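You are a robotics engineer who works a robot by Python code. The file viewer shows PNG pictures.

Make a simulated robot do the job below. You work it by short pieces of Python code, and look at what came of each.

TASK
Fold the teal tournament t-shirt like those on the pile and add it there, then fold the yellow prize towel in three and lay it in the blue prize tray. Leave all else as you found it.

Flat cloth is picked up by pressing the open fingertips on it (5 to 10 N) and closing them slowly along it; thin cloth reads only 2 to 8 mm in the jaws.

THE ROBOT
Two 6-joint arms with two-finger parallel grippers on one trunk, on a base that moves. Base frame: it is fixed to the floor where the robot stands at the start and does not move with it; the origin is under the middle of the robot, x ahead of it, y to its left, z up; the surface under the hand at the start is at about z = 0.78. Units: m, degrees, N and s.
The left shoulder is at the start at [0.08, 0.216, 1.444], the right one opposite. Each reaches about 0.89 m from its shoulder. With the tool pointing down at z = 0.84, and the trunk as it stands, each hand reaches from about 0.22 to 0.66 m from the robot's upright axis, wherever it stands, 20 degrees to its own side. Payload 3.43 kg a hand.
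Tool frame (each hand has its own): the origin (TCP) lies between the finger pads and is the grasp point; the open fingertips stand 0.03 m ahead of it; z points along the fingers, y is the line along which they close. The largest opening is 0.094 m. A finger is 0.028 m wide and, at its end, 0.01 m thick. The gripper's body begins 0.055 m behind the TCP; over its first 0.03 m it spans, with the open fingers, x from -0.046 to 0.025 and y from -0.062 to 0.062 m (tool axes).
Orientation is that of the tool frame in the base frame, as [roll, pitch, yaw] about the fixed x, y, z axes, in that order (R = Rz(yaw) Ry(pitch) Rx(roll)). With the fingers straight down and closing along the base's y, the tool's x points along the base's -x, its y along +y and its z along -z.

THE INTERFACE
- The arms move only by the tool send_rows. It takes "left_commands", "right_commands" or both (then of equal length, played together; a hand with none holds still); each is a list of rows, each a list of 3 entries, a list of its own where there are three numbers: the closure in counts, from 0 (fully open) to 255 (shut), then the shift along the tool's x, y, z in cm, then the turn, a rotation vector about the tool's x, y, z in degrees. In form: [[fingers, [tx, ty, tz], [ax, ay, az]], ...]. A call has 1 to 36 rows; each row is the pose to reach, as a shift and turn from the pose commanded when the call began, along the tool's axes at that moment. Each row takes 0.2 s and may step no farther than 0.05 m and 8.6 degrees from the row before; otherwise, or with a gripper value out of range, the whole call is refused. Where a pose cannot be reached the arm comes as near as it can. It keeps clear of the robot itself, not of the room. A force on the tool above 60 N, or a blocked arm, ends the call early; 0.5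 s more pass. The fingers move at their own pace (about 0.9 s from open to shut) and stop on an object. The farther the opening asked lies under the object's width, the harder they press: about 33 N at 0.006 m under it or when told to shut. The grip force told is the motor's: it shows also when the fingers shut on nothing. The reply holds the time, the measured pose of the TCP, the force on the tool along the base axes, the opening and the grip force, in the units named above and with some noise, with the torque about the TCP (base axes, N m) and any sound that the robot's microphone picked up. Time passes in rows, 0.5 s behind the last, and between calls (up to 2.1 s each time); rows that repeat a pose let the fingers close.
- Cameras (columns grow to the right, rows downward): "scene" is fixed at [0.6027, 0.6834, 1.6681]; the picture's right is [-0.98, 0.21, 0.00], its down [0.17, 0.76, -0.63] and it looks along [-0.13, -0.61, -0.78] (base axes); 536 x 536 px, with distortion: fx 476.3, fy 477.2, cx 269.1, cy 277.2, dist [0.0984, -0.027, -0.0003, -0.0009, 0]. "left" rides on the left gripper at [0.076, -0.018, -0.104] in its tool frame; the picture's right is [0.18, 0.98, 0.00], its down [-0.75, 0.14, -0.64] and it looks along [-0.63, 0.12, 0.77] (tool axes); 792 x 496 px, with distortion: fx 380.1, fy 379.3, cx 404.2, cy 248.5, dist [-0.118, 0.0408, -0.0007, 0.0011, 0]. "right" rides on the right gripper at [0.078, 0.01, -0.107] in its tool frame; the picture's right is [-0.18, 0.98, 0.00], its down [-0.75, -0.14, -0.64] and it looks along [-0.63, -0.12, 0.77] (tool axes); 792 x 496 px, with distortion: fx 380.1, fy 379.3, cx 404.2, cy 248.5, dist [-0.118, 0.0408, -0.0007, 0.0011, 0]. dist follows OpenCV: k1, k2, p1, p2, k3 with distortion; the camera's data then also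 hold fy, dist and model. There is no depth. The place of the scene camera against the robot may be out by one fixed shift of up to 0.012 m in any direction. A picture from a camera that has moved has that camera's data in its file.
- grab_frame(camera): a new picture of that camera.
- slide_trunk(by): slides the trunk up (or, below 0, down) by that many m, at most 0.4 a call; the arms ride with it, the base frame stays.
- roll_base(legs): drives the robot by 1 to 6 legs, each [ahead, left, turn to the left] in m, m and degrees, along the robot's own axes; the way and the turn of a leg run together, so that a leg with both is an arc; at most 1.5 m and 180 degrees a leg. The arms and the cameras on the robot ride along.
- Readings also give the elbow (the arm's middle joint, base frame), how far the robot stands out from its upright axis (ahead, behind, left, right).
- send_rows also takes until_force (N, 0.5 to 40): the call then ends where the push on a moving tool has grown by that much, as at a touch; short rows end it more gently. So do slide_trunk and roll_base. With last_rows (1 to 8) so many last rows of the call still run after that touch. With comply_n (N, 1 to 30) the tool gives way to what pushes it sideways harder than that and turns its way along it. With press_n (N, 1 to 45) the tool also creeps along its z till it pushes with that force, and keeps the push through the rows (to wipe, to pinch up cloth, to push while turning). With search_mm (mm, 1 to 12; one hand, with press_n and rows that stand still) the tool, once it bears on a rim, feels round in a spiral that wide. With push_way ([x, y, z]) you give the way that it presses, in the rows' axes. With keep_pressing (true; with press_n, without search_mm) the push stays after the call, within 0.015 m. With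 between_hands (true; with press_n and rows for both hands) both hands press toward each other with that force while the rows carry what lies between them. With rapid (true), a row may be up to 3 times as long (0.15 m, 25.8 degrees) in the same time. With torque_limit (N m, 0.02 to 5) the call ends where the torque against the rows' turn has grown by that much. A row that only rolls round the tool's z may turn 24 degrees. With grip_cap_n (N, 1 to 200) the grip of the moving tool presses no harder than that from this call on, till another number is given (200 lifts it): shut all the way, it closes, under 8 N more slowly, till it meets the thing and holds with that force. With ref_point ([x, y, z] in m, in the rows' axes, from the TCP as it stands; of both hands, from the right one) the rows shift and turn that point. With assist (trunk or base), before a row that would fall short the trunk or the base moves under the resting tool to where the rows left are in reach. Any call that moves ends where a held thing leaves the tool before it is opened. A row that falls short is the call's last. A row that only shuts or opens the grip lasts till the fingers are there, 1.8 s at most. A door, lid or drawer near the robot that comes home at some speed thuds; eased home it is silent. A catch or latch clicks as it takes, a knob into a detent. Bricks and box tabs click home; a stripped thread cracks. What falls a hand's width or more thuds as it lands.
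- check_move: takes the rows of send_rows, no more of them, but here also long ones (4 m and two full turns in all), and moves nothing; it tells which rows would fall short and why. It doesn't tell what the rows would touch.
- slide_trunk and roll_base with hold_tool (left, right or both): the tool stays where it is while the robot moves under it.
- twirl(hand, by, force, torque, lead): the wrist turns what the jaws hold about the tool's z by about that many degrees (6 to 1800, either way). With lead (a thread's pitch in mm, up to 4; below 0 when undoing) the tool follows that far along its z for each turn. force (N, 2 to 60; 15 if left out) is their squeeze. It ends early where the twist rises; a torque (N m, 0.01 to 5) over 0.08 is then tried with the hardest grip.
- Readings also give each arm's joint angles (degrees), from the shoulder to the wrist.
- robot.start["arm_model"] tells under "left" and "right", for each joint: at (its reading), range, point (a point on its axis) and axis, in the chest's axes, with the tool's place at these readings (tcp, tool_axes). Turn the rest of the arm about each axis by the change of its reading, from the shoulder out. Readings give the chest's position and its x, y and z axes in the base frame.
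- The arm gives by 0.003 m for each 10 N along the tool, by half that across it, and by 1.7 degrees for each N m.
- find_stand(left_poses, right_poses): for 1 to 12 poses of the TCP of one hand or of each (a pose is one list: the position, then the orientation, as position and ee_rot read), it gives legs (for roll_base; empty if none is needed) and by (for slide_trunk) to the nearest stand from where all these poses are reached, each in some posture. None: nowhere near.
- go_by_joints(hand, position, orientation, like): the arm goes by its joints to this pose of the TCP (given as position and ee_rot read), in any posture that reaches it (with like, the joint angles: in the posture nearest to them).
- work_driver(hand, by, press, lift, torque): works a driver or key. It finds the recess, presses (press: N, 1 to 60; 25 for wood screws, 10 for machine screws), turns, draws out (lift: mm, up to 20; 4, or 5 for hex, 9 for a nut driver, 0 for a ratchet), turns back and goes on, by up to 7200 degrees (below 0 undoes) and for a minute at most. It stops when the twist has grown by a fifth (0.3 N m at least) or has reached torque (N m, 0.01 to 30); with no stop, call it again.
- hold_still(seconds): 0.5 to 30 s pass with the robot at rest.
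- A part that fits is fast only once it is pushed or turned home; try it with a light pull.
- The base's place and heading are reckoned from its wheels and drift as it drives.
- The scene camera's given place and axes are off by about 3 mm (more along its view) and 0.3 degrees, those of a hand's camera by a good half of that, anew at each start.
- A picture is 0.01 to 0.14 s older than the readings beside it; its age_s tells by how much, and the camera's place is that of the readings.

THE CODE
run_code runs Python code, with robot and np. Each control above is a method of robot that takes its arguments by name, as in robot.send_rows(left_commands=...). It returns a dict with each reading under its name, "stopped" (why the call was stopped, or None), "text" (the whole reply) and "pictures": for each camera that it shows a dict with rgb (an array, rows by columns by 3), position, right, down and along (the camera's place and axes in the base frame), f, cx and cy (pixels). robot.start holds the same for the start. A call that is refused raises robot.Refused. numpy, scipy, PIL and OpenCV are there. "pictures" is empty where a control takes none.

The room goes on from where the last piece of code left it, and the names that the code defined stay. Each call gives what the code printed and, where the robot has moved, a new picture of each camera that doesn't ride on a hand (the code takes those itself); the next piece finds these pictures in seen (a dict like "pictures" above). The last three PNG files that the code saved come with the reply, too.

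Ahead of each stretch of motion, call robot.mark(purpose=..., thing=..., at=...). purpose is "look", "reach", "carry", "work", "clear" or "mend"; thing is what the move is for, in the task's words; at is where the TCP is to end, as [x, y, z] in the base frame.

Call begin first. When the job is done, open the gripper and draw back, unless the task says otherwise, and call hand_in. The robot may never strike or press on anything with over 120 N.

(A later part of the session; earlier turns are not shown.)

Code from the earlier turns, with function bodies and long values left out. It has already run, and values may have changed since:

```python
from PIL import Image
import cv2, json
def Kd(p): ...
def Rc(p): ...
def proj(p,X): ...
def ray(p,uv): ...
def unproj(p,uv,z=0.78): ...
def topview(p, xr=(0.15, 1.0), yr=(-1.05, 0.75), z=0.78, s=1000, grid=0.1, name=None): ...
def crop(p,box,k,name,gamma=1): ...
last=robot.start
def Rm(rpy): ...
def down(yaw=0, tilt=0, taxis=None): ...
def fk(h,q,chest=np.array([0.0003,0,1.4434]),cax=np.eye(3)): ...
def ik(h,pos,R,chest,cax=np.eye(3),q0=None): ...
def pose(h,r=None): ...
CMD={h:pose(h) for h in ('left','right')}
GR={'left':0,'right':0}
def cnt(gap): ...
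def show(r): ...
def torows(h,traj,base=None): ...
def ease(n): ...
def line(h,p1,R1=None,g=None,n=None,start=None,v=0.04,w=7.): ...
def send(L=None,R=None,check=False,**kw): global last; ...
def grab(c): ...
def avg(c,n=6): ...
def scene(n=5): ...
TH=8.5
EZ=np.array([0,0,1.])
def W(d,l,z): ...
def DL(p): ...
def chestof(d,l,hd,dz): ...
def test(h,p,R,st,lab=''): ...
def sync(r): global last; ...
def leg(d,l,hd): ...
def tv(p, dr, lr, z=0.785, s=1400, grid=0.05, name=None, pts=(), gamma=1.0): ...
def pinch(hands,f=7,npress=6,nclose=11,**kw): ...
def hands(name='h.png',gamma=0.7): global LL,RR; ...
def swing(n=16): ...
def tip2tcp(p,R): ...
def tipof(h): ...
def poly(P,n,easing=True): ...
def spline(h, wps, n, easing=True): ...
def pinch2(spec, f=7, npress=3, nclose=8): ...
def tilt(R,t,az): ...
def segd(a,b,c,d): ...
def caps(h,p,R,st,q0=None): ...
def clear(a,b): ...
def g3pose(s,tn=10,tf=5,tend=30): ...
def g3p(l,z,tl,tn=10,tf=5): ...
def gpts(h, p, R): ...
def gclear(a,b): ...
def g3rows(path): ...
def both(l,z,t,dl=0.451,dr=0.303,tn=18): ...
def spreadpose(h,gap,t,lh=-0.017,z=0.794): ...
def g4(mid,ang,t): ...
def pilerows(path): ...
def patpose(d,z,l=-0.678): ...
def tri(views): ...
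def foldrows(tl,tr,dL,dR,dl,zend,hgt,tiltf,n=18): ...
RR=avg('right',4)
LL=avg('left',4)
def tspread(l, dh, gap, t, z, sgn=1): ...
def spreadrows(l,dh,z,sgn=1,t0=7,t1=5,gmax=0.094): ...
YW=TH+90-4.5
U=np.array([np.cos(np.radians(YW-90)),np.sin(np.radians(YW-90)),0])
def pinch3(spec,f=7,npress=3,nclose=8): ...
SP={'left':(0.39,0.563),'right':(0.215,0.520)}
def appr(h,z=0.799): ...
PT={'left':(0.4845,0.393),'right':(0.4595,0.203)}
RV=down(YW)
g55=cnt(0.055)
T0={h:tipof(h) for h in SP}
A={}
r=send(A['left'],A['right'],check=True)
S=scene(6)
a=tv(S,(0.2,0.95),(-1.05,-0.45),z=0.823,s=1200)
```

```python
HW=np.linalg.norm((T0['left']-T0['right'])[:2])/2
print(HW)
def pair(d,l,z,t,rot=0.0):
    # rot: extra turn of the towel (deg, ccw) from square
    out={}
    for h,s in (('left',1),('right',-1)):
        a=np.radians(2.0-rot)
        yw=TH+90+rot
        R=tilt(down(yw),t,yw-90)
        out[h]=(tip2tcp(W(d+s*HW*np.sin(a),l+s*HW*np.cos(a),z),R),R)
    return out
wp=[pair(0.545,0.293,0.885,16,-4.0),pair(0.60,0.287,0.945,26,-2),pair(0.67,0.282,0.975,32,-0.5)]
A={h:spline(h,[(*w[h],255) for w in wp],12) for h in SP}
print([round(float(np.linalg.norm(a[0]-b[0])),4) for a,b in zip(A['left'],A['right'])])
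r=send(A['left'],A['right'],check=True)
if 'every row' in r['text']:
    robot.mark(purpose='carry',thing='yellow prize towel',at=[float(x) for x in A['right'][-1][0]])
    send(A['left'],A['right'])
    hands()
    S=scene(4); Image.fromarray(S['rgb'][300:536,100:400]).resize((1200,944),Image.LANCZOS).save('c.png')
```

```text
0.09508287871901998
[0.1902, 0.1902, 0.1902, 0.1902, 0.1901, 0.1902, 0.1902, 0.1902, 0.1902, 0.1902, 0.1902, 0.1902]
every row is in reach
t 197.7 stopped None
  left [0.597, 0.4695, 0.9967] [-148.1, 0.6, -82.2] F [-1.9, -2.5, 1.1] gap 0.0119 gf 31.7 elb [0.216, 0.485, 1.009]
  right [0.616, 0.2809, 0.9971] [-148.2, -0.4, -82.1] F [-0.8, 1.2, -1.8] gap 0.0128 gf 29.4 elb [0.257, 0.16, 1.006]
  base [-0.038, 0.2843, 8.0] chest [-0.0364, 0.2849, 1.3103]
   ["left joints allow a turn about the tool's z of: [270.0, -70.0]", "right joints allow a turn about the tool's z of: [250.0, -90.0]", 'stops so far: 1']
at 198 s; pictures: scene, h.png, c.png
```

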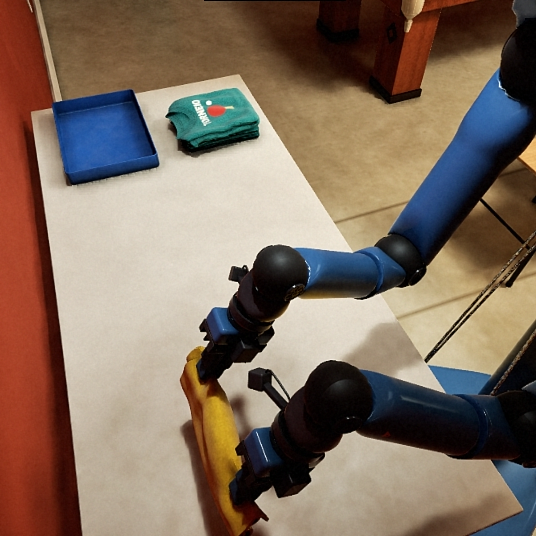

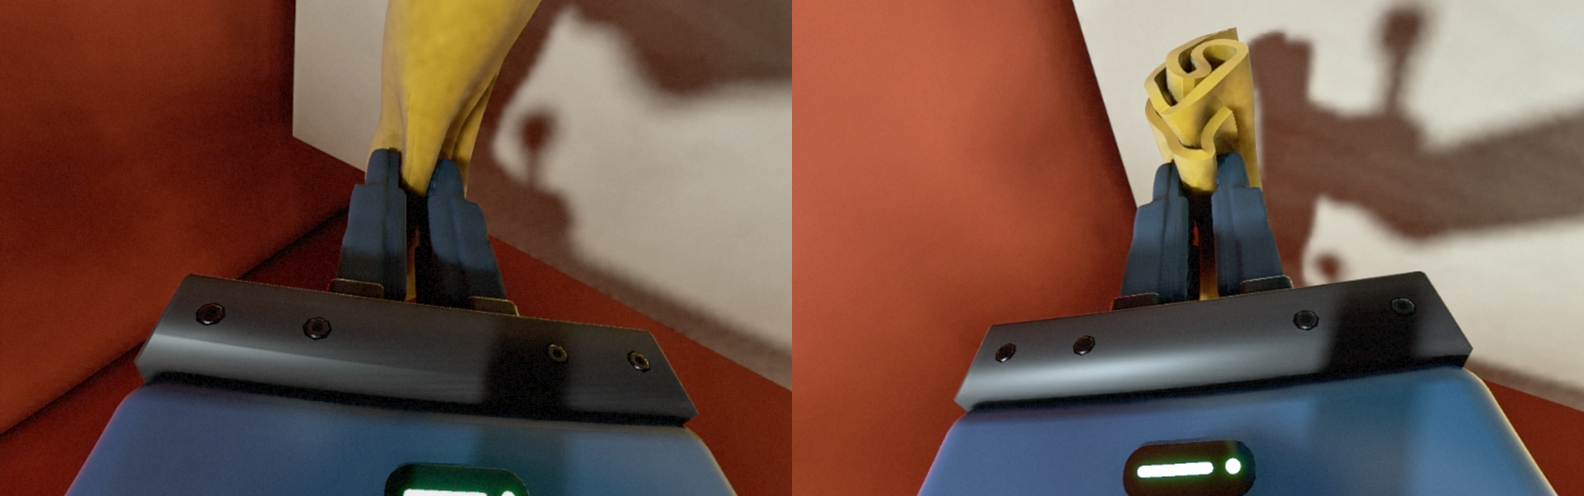

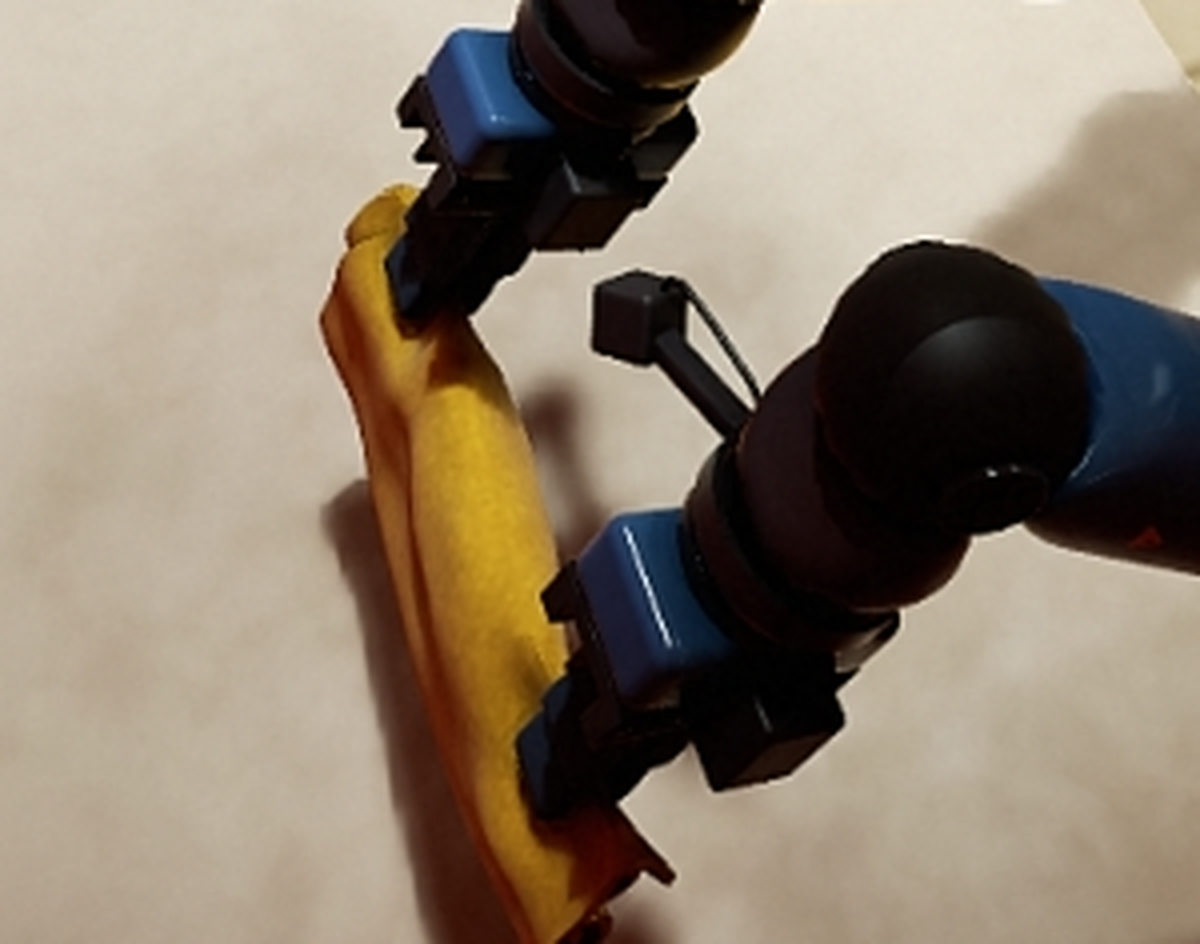

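```python
lg=leg(-0.015,-0.752,0); print(lg)
robot.mark(purpose='carry',thing='yellow prize towel',at=[float(x) for x in W(0.635,-0.85,0.997)])
sync(robot.roll_base(legs=[lg]))
hands()
S=scene(5); Image.fromarray(S['rgb'][20:260,0:320]).resize((1280,960),Image.LANCZOS).save('c.png')
for h in SP: print(h,np.round(DL(tipof(h)),3))
```

```text
[-0.014906895662624, -1.0388721964900387, 0.5]
t 208.7 stopped stopped in leg 1: the robot was blocked (the scanner: something stands in the base's way); the commanded pose is now the measured one
  left [0.7254, -0.5448, 0.9968] [-148.2, 0.6, -82.3] F [-1.0, -0.6, 0.8] gap 0.0119 gf 32.0 elb [0.345, -0.528, 1.009]
  right [0.744, -0.7335, 0.9973] [-148.2, -0.4, -82.3] F [-2.0, 1.1, -1.2] gap 0.0128 gf 29.6 elb [0.384, -0.853, 1.006]
  base [0.094, -0.7257, 7.8] chest [0.0917, -0.7275, 1.3103]
   ['stops so far: 2', "stopped in leg 1: the robot was blocked (the scanner: something stands in the base's way); the commanded pose is now the measured one"]
left [ 0.653 -0.646  0.971]
right [ 0.643 -0.836  0.972]
at 209 s; pictures: scene, h.png, c.png
```

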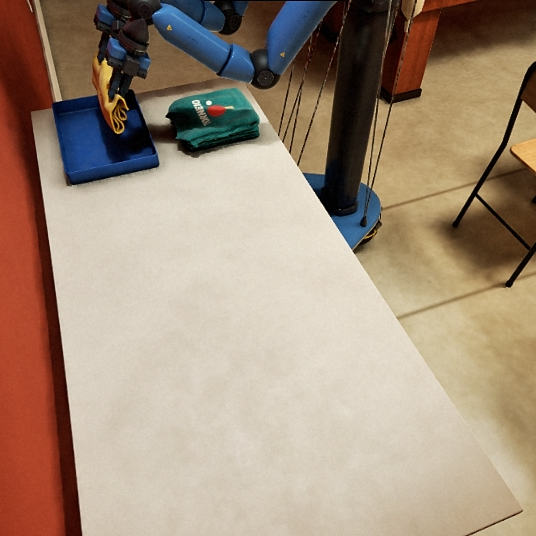

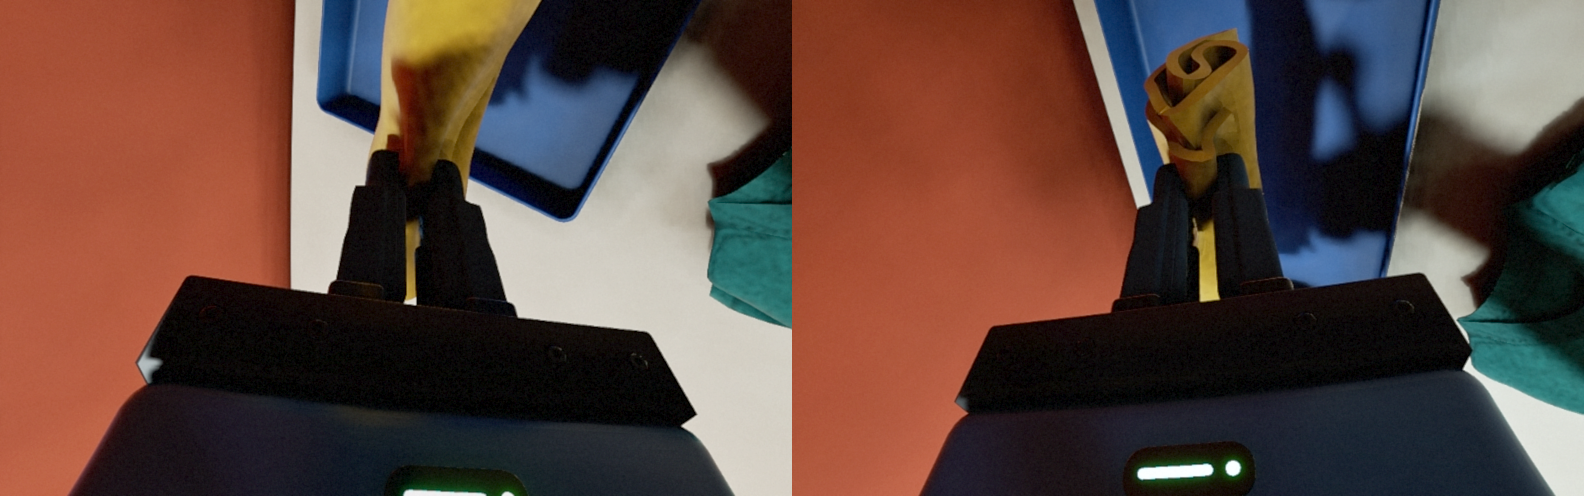

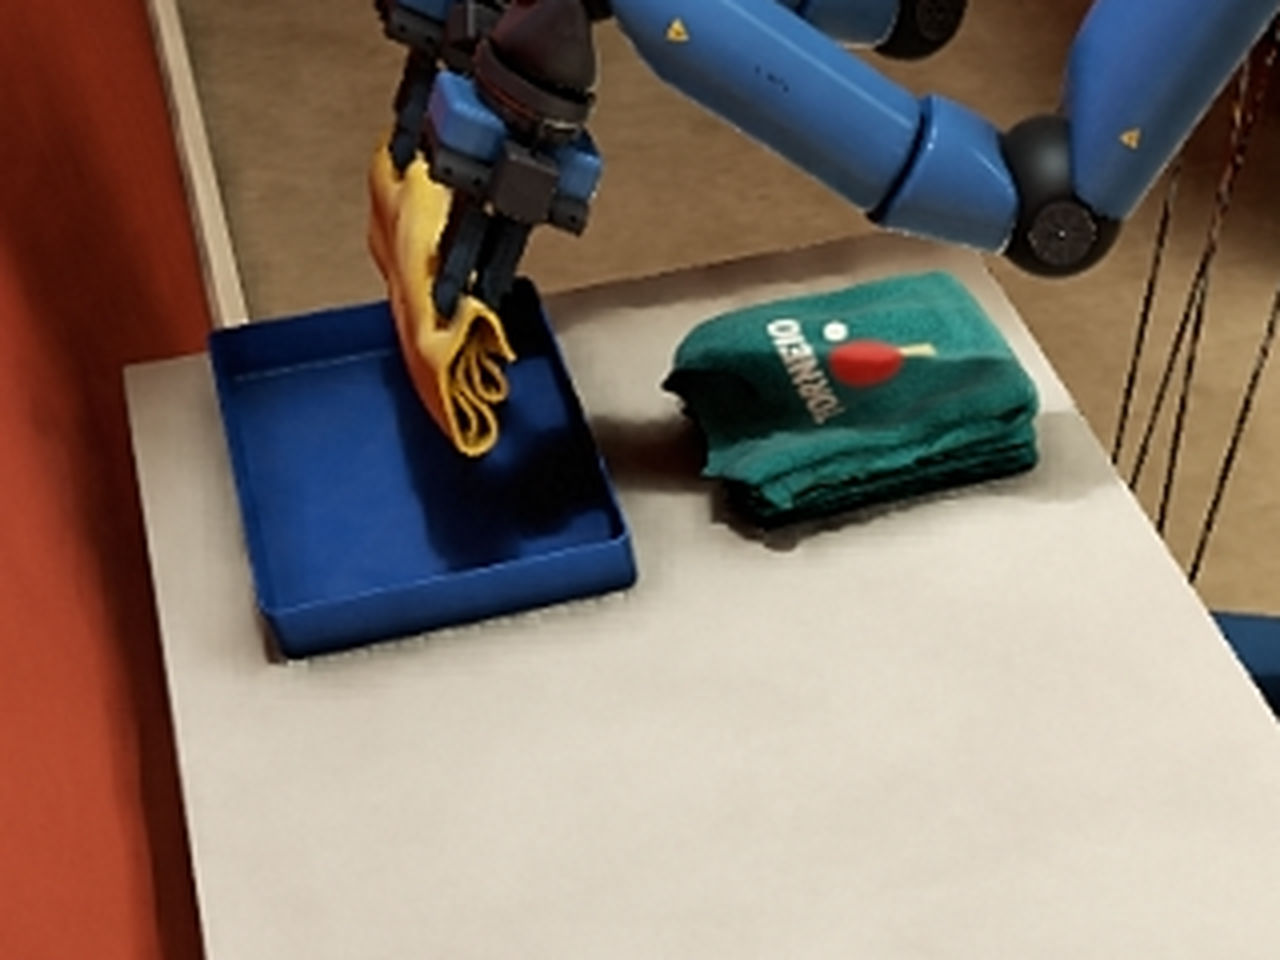

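```python
print(last['text'])
b=tv(LL,(0.52,0.93),(-0.98,-0.52),z=0.823,s=1700,gamma=0.6,grid=0.05)
c=tv(RR,(0.52,0.93),(-0.98,-0.52),z=0.823,s=1700,gamma=0.6,grid=0.05)
Image.fromarray(np.hstack([b,c])).save('t2.png')
print(np.round(DL(np.r_[last['robot x, y, heading'][:2],0]),3))
# overlay fingertips in the scene picture
im=np.array(Image.fromarray(S['rgb'][20:200,40:220]).resize((1080,1080),Image.LANCZOS))
for h in SP:
    u=proj(S,np.array([tipof(h)]))[0]; cv2.drawMarker(im,(int((u[0]-40+.5)*6),int((u[1]-20+.5)*6)),(255,0,0),cv2.MARKER_CROSS,16,1)
for z in (0.95,0.925,0.90,0.875,0.85):
    for d in (0.62,0.65,0.68):
        u=proj(S,np.array([W(d,-0.605,z)]))[0]; cv2.circle(im,(int((u[0]-40+.5)*6),int((u[1]-20+.5)*6)),3,(0,255,0),-1)
Image.fromarray(im).save('c.png')
Image.fromarray((255*(RR['rgb'][0:230,310:510]/255.)**0.55).astype(np.uint8)).resize((800,920),Image.LANCZOS).save('c2.png')
```

```text
t: 208.7
left_position: [0.7254, -0.5448, 0.9968]
left_ee_rot: [-148.2, 0.6, -82.3]
left_ft_force: [-1.0, -0.6, 0.8]
left_torque: [0.0, 0.08, -0.36]
left_finger_gap: 0.0119
left_grip_force: 32.0
left_joint angles: [-14.6, 28.3, 0.0, 98.9, -8.2, -96.2, 101.3]
left_elbow: [0.345, -0.528, 1.009]
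right_position: [0.744, -0.7335, 0.9973]
right_ee_rot: [-148.2, -0.4, -82.3]
right_ft_force: [-2.0, 1.1, -1.2]
right_torque: [0.09, -0.55, -0.71]
right_finger_gap: 0.0128
right_grip_force: 29.6
right_joint angles: [-15.1, 27.6, 0.0, 100.3, -8.3, -97.0, -78.3]
right_elbow: [0.384, -0.853, 1.006]
trunk travel left (down, up): [-0.642, 0.198]
robot x, y, heading: [0.094, -0.7257, 7.8]
stands out: [0.68, 0.41, 0.35, 0.36]
chest position: [0.0917, -0.7275, 1.3103]
chest axes: [[0.991, 0.134, -0.0004], [-0.134, 0.991, 0.0], [0.0004, 0.0001, 1.0]]
stops so far: 2
stopped in leg 1: the robot was blocked (the scanner: something stands in the base's way); the commanded pose is now the measured one
[-0.014 -0.732  0.   ]
at 209 s; pictures: t2.png, c.png, c2.png
```

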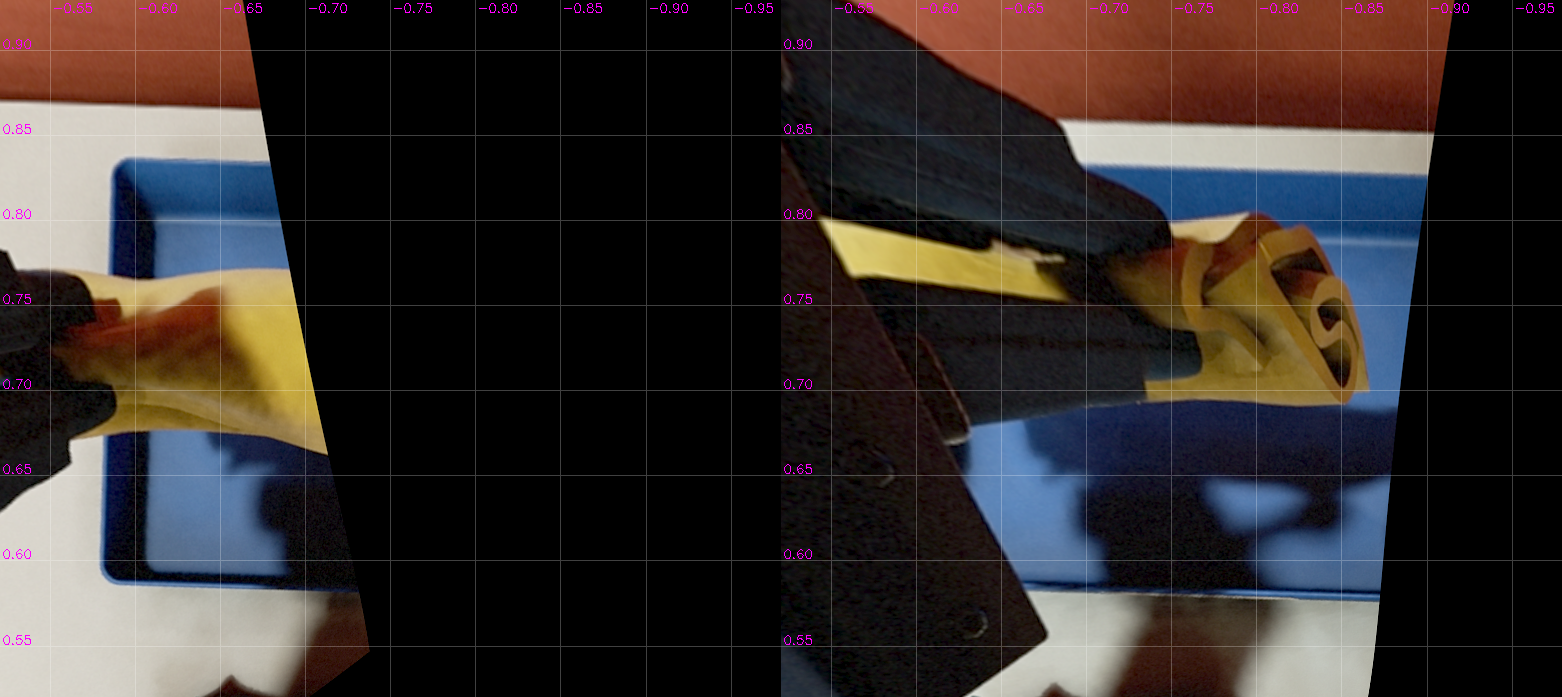

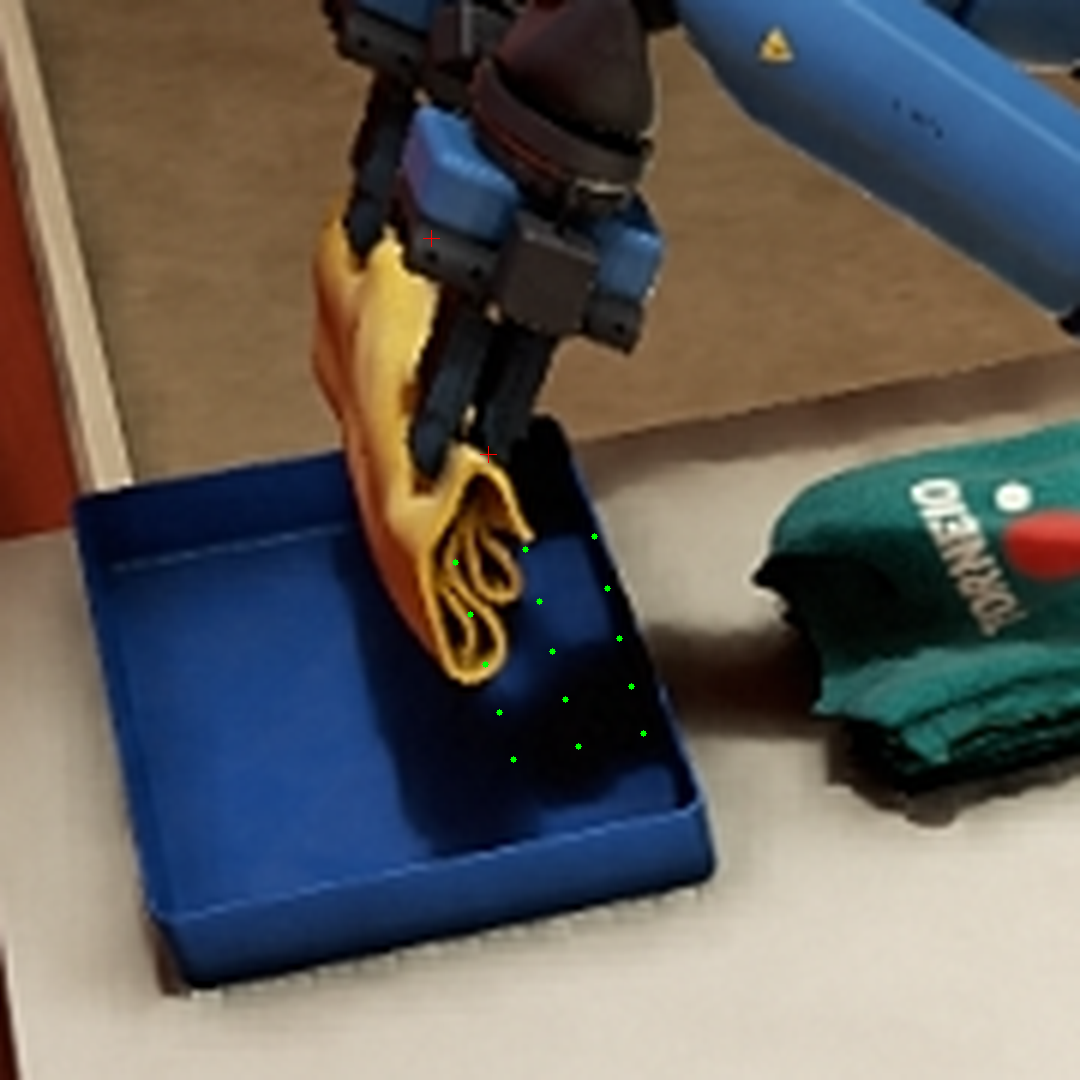

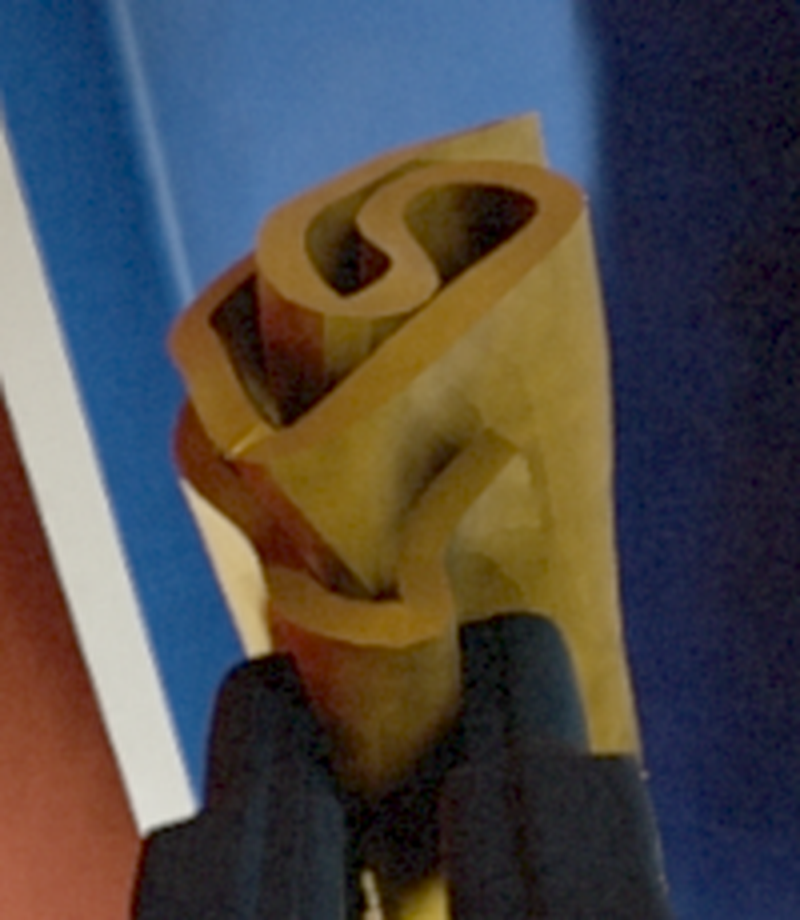

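```python
ROT=-2.1; LC=-0.756
def laywps(dz=0):
    P=[(0.785,0.885,32),(0.772,0.858,27),(0.735,0.838,17),(0.692,0.828,6),(0.692,0.815,3),(0.700,0.801,2)]
    return [pair(d,LC-0.0*(d-0.706),z+dz,t,ROT) for d,z,t in P]
for dz in (0.06,0.085,0.11,0.13):
    w=laywps(dz)+[pair(0.685,LC,0.794+dz,0,ROT),pair(0.685,LC,0.81+dz,2,ROT),pair(0.68,LC,0.86+dz,12,ROT)]
    print(dz); r=send([(*x['left'],255) for x in w],[(*x['right'],255) for x in w],check=True)
```

```text
0.06
every row is in reach
0.085
every row is in reach
0.11
every row is in reach
0.13
every row is in reach
at 209 s; pictures: scene
```

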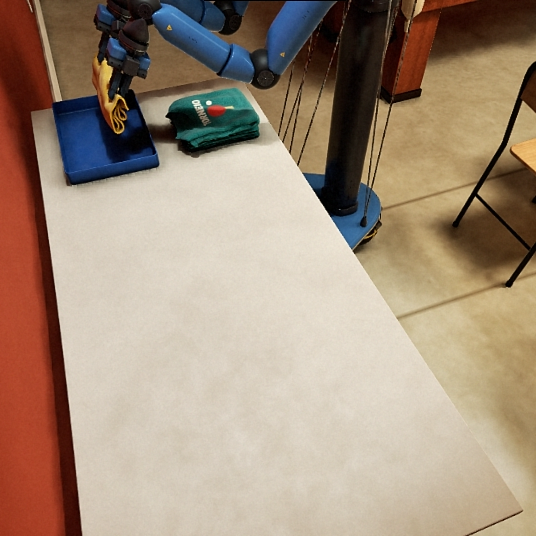

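```python
w=pair(0.783,LC-0.003,0.975,32,ROT)
A={h:line(h,*w[h],255,n=7) for h in SP}
r=send(A['left'],A['right'],check=True)
if 'every row' in r['text']:
    robot.mark(purpose='carry',thing='yellow prize towel',at=[float(x) for x in w['right'][0]-0.09*EZ])
    send(A['left'],A['right'])
    sync(robot.slide_trunk(by=-0.09))
    hands(gamma=0.6)
    S=scene(5); Image.fromarray(S['rgb'][20:260,0:320]).resize((1280,960),Image.LANCZOS).save('c.png')
    for h in SP: print(h,np.round(DL(tipof(h)),3))
```

```text
every row is in reach
t 210.6 stopped None
  left [0.8633, -0.542, 1.0005] [-148.0, -0.2, -83.4] F [-1.2, -2.8, 1.1] gap 0.0119 gf 32.4 elb [0.443, -0.528, 1.108]
  right [0.8782, -0.7313, 1.0003] [-147.9, -0.3, -83.5] F [-0.8, 1.4, 0.3] gap 0.0128 gf 29.5 elb [0.476, -0.839, 1.092]
  base [0.094, -0.7257, 7.8] chest [0.0915, -0.7275, 1.3103]
   ["left joints allow a turn about the tool's z of: [270.0, -70.0]", "right joints allow a turn about the tool's z of: [250.0, -90.0]", 'stops so far: 2']
t 212.4 stopped None
  left [0.8629, -0.5419, 0.9112] [-148.0, -0.2, -83.4] F [-1.3, -1.2, 0.9] gap 0.0119 gf 31.8 elb [0.443, -0.528, 1.018]
  right [0.8777, -0.7311, 0.9114] [-147.9, -0.3, -83.4] F [-0.6, 1.8, 0.0] gap 0.0128 gf 29.1 elb [0.476, -0.839, 1.002]
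  base [0.094, -0.7257, 7.8] chest [0.0913, -0.7276, 1.2206]
   ['stops so far: 2']
left [ 0.789 -0.664  0.886]
right [ 0.776 -0.853  0.886]
at 213 s; pictures: scene, h.png, c.png
```

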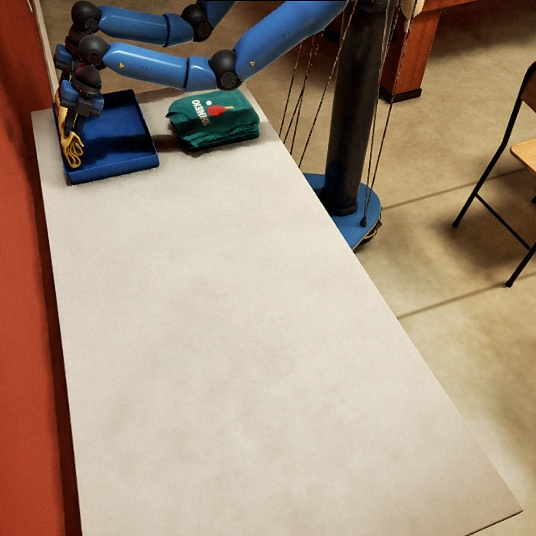

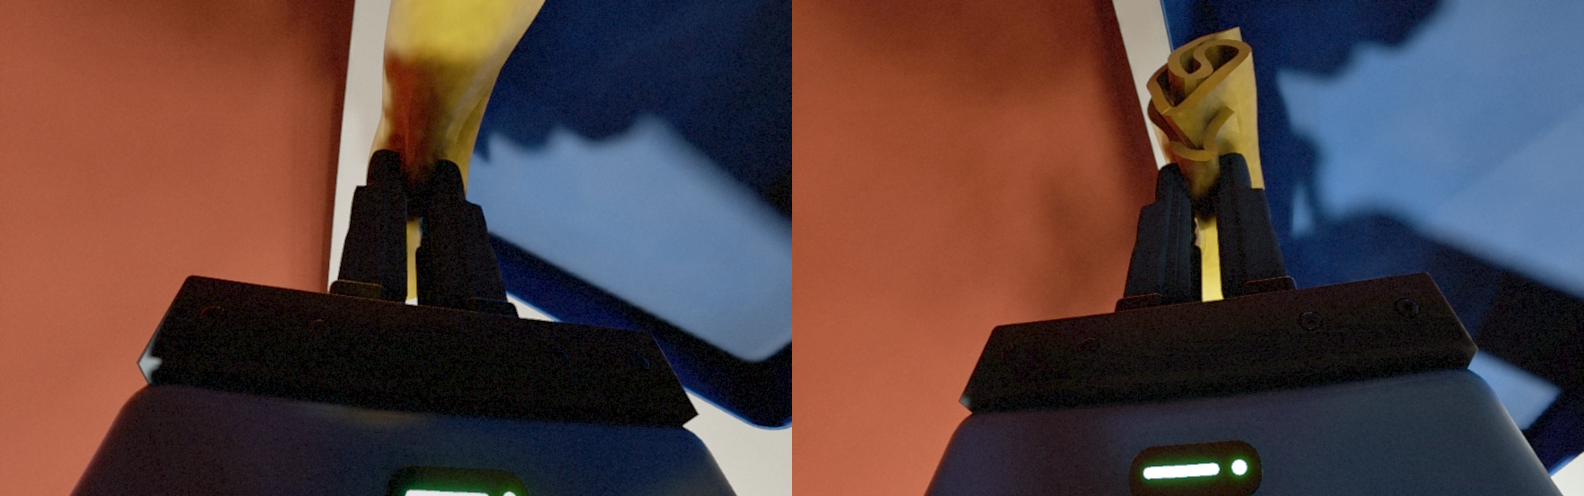

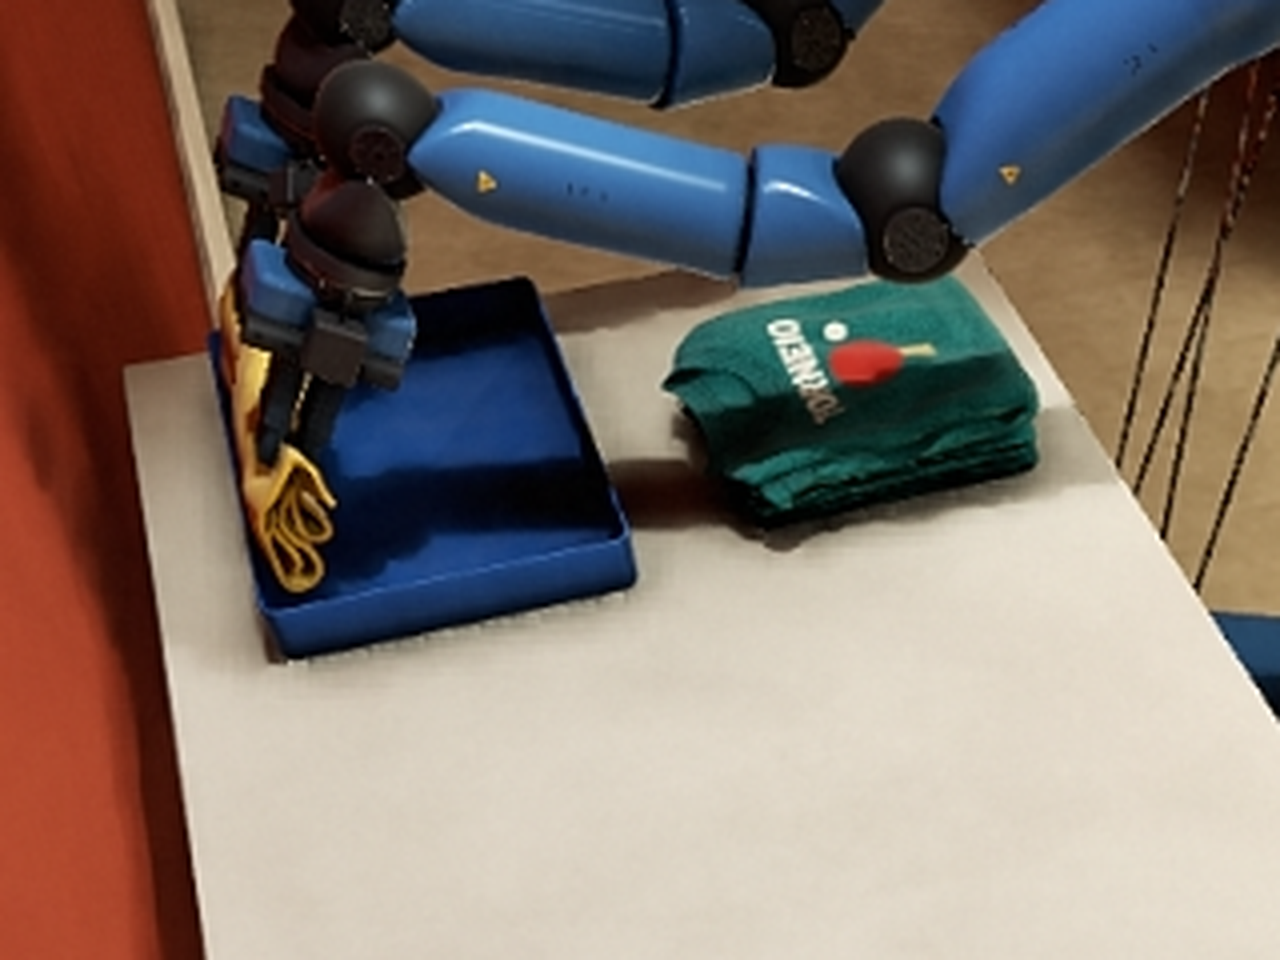

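```python
P=[(0.776,0.862,28),(0.742,0.843,18),(0.697,0.836,4)]
w=[pair(d,LC-0.003*(d-0.706)/0.077,z,t,ROT) for d,z,t in P]
A={h:spline(h,[(*x[h],255) for x in w],12) for h in SP}
r=send(A['left'],A['right'],check=True)
if 'every row' in r['text']:
    robot.mark(purpose='carry',thing='yellow prize towel',at=[float(x) for x in A['right'][-1][0]])
    send(A['left'],A['right'])
    hands(gamma=0.55)
    S=scene(5); Image.fromarray((255*(S['rgb'][70:200,40:180]/255.)**0.75).astype(np.uint8)).resize((1120,1040),Image.LANCZOS).save('c.png')
    for h in SP: print(h,np.round(DL(tipof(h)),3))
```

```text
every row is in reach
t 215.8 stopped None
  left [0.7921, -0.5496, 0.8657] [-176.0, 0.1, -83.6] F [-1.7, -1.9, 0.7] gap 0.0116 gf 31.1 elb [0.46, -0.527, 1.045]
  right [0.8065, -0.7393, 0.8648] [-176.3, 0.3, -83.9] F [1.4, 0.8, 0.0] gap 0.0125 gf 28.3 elb [0.491, -0.838, 1.024]
  base [0.094, -0.7257, 7.8] chest [0.0917, -0.7275, 1.2206]
   ["left joints allow a turn about the tool's z of: [270.0, -70.0]", "right joints allow a turn about the tool's z of: [250.0, -90.0]", 'stops so far: 2']
left [ 0.704 -0.661  0.836]
right [ 0.69  -0.85   0.836]
at 216 s; pictures: scene, h.png, c.png
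```

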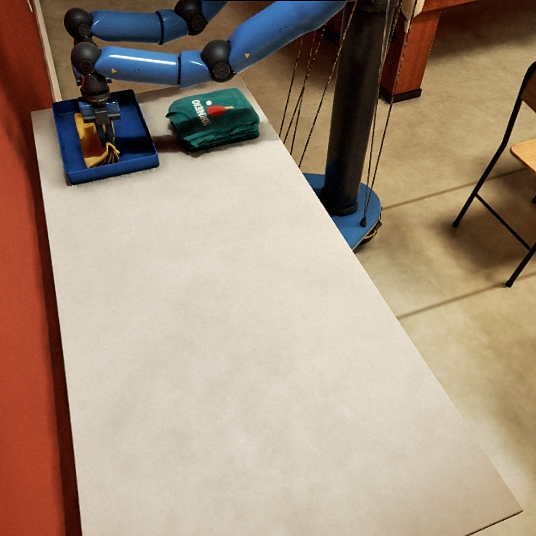

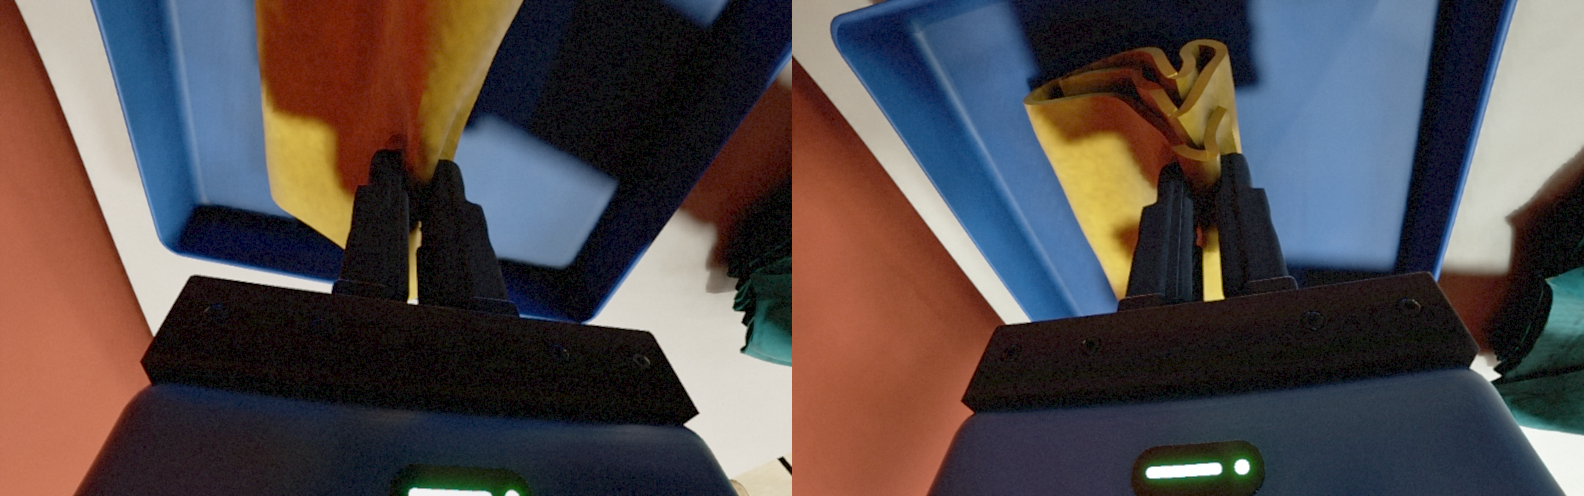

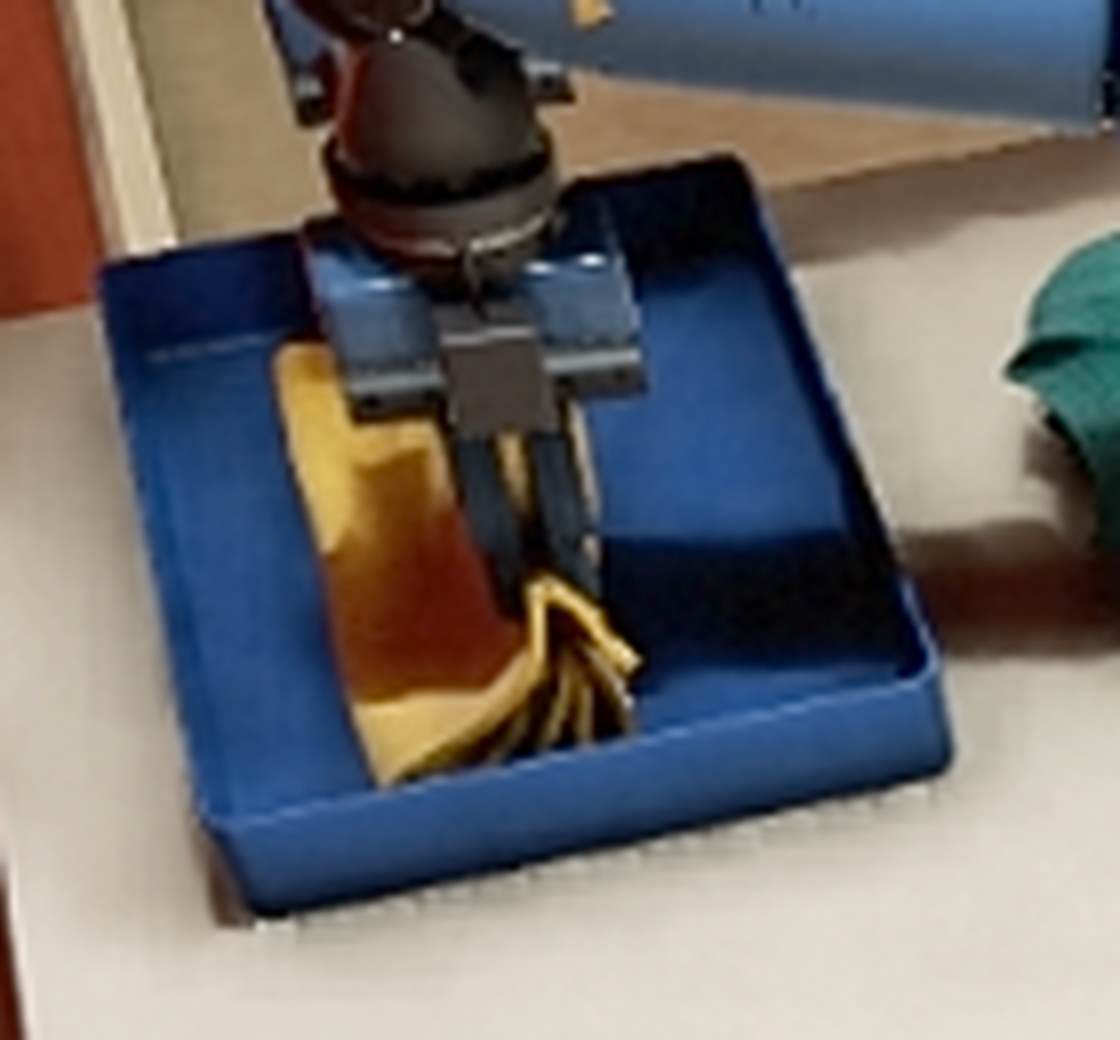

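```python
P=[(0.699,0.827,2),(0.710,0.814,1),(0.718,0.805,1)]
w=[pair(d,LC-0.001,z,t,ROT) for d,z,t in P]
A={h:spline(h,[(*x[h],255) for x in w],6) for h in SP}
r=send(A['left'],A['right'],check=True)
def look():
    global S
    hands(gamma=0.55)
    S=scene(5); Image.fromarray((255*(S['rgb'][70:200,40:180]/255.)**0.75).astype(np.uint8)).resize((1120,1040),Image.LANCZOS).save('c.png')
    for h in SP: print(h,np.round(DL(tipof(h)),3))
if 'every row' in r['text']:
    robot.mark(purpose='carry',thing='yellow prize towel',at=[float(x) for x in A['right'][-1][0]])
    send(A['left'],A['right'])
    look()
```

```text
left hand would fall short: row 5, 6 (row 5: the arm is stretched; short by 0.008 m and 0.0 degrees; the last pose is in reach with the trunk moved by -0.05 m; with assist the robot looks for a place from which the rows are in reach)
at 216 s; pictures: scene
```

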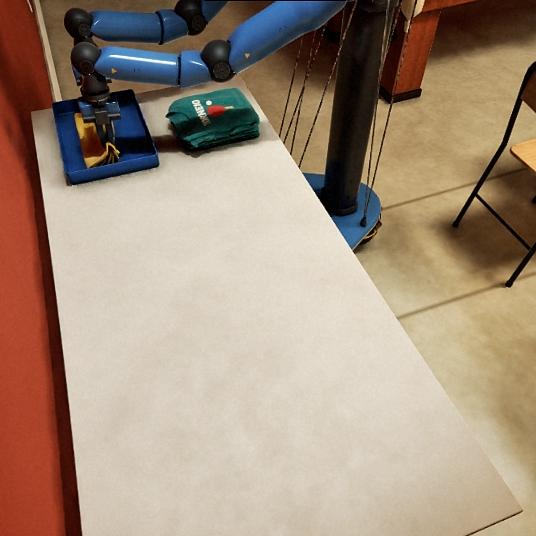

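```python
P=[(0.691,0.829,3),(0.702,0.815,3),(0.712,0.805,3.5)]
w=[pair(d,LC-0.001,z,t,ROT) for d,z,t in P]
A={h:spline(h,[(*x[h],255) for x in w],7) for h in SP}
r=send(A['left'],A['right'],check=True)
if 'every row' in r['text']:
    robot.mark(purpose='carry',thing='yellow prize towel',at=[float(x) for x in A['right'][-1][0]])
    send(A['left'],A['right'])
    look()
```

```text
every row is in reach
t 217.6 stopped None
  left [0.8061, -0.549, 0.8359] [-176.4, 0.1, -83.8] F [-4.2, -2.1, 5.8] gap 0.0116 gf 30.7 elb [0.478, -0.528, 1.083]
  right [0.8206, -0.7387, 0.8358] [-176.5, 0.5, -83.9] F [0.4, 2.6, 3.4] gap 0.0125 gf 28.7 elb [0.504, -0.836, 1.044]
  base [0.094, -0.7257, 7.8] chest [0.0906, -0.7277, 1.2206]
   ["left joints allow a turn about the tool's z of: [270.0, -70.0]", "right joints allow a turn about the tool's z of: [250.0, -90.0]", 'stops so far: 2']
left [ 0.719 -0.662  0.805]
right [ 0.705 -0.852  0.805]
at 218 s; pictures: scene, h.png, c.png
```

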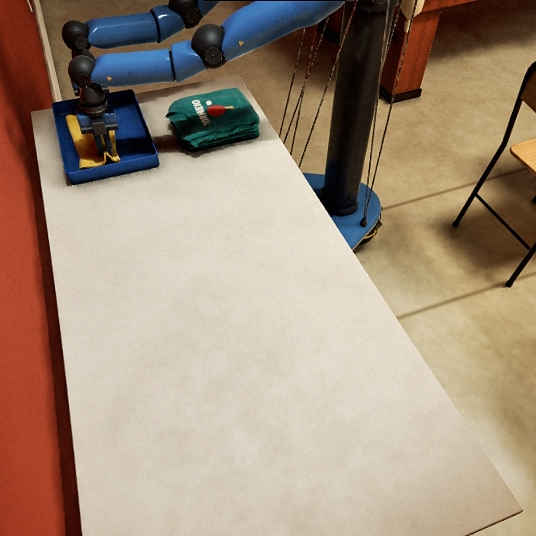

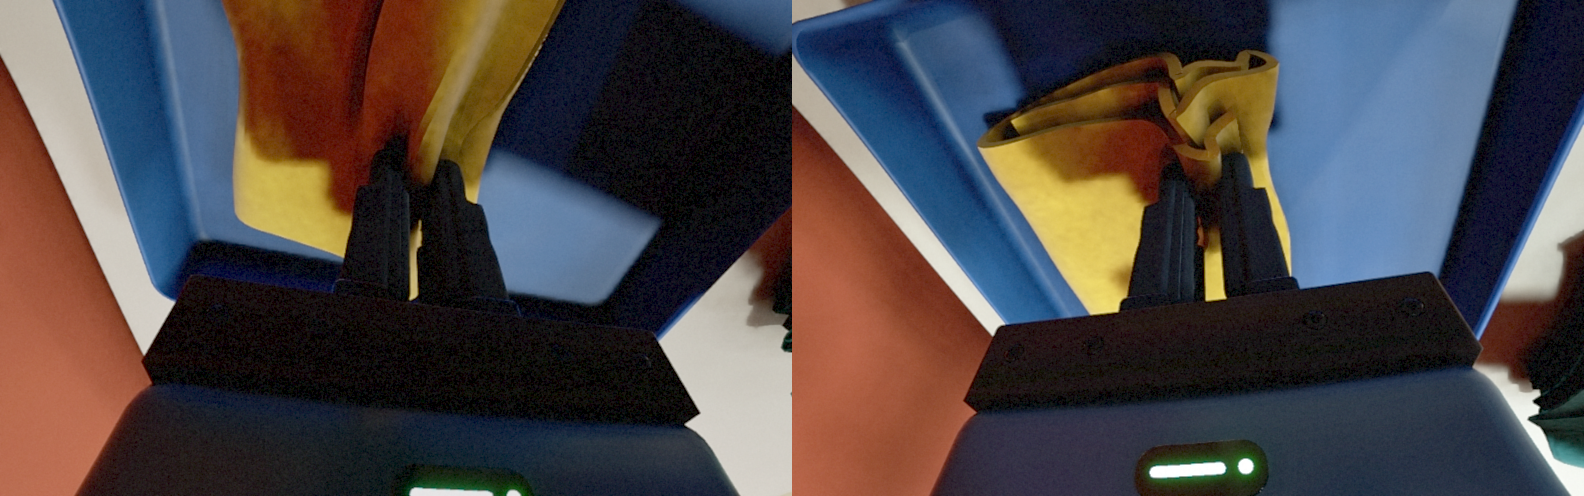

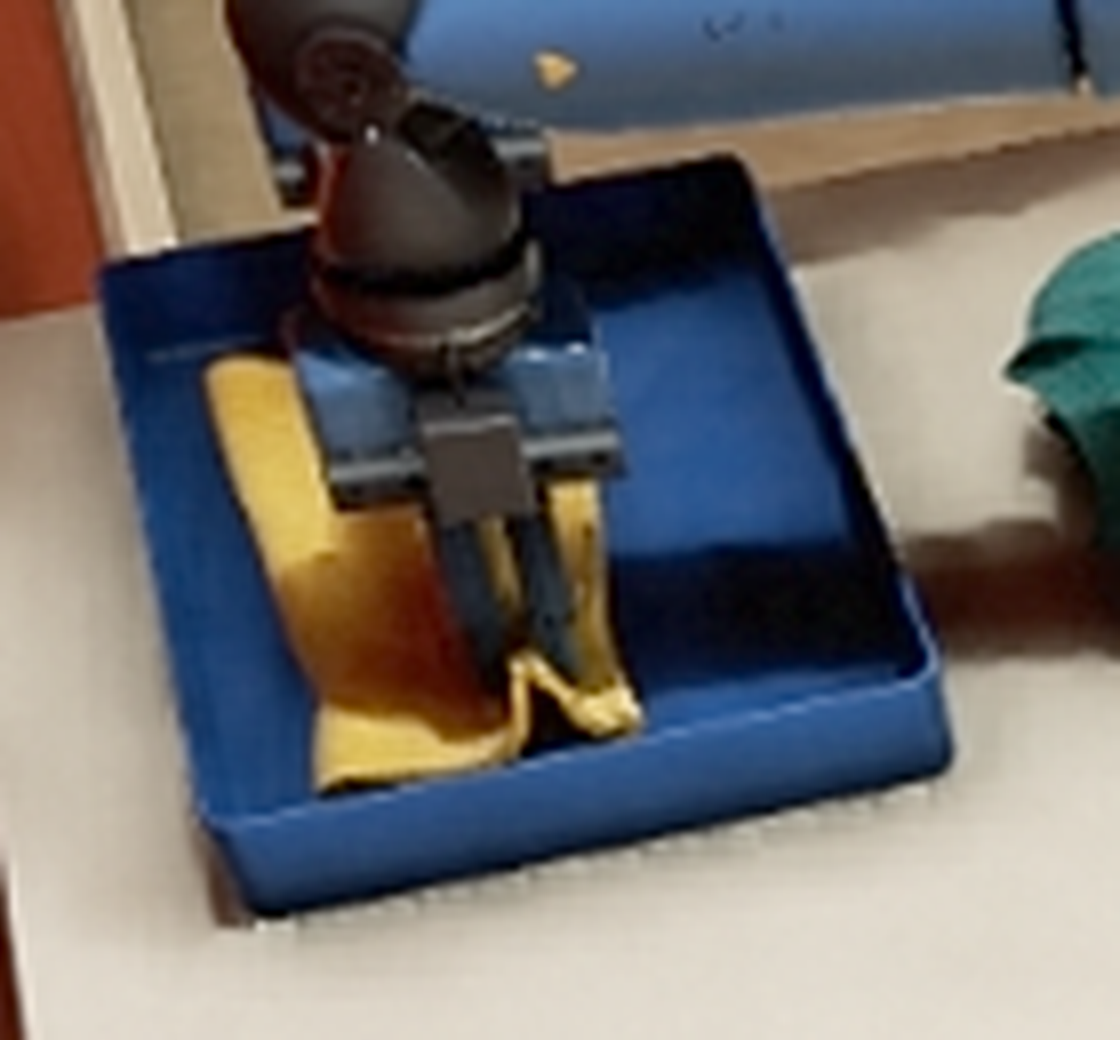

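```python
LL=avg('left',4); RR=avg('right',4)
b=tv(LL,(0.57,0.86),(-0.78,-0.55),z=0.798,s=3000,gamma=0.5,grid=0.02)
c=tv(RR,(0.57,0.86),(-0.96,-0.73),z=0.798,s=3000,gamma=0.5,grid=0.02)
Image.fromarray(np.hstack([b,c])).save('t2.png')
Image.fromarray((255*(RR['rgb'][0:260,160:540]/255.)**0.5).astype(np.uint8)).resize((1330,910),Image.LANCZOS).save('c2.png')
# tray floor height from the inner floor edges in the right camera
for z in (0.783,0.786,0.79):
    print(z,[np.round(DL(unproj(RR,np.array([u],float),z)).ravel(),3) for u in ([108,38],[290,305],[722,5],[650,268])])
```

```text
0.783 [array([ 0.817, -0.932,  0.783]), array([ 0.809, -0.763,  0.783]), array([ 0.584, -0.891,  0.783]), array([ 0.587, -0.758,  0.783])]
0.786 [array([ 0.815, -0.932,  0.786]), array([ 0.806, -0.766,  0.786]), array([ 0.586, -0.891,  0.786]), array([ 0.588, -0.762,  0.786])]
0.79 [array([ 0.811, -0.932,  0.79 ]), array([ 0.803, -0.77 ,  0.79 ]), array([ 0.589, -0.892,  0.79 ]), array([ 0.591, -0.766,  0.79 ])]
at 218 s; pictures: t2.png, c2.png
```

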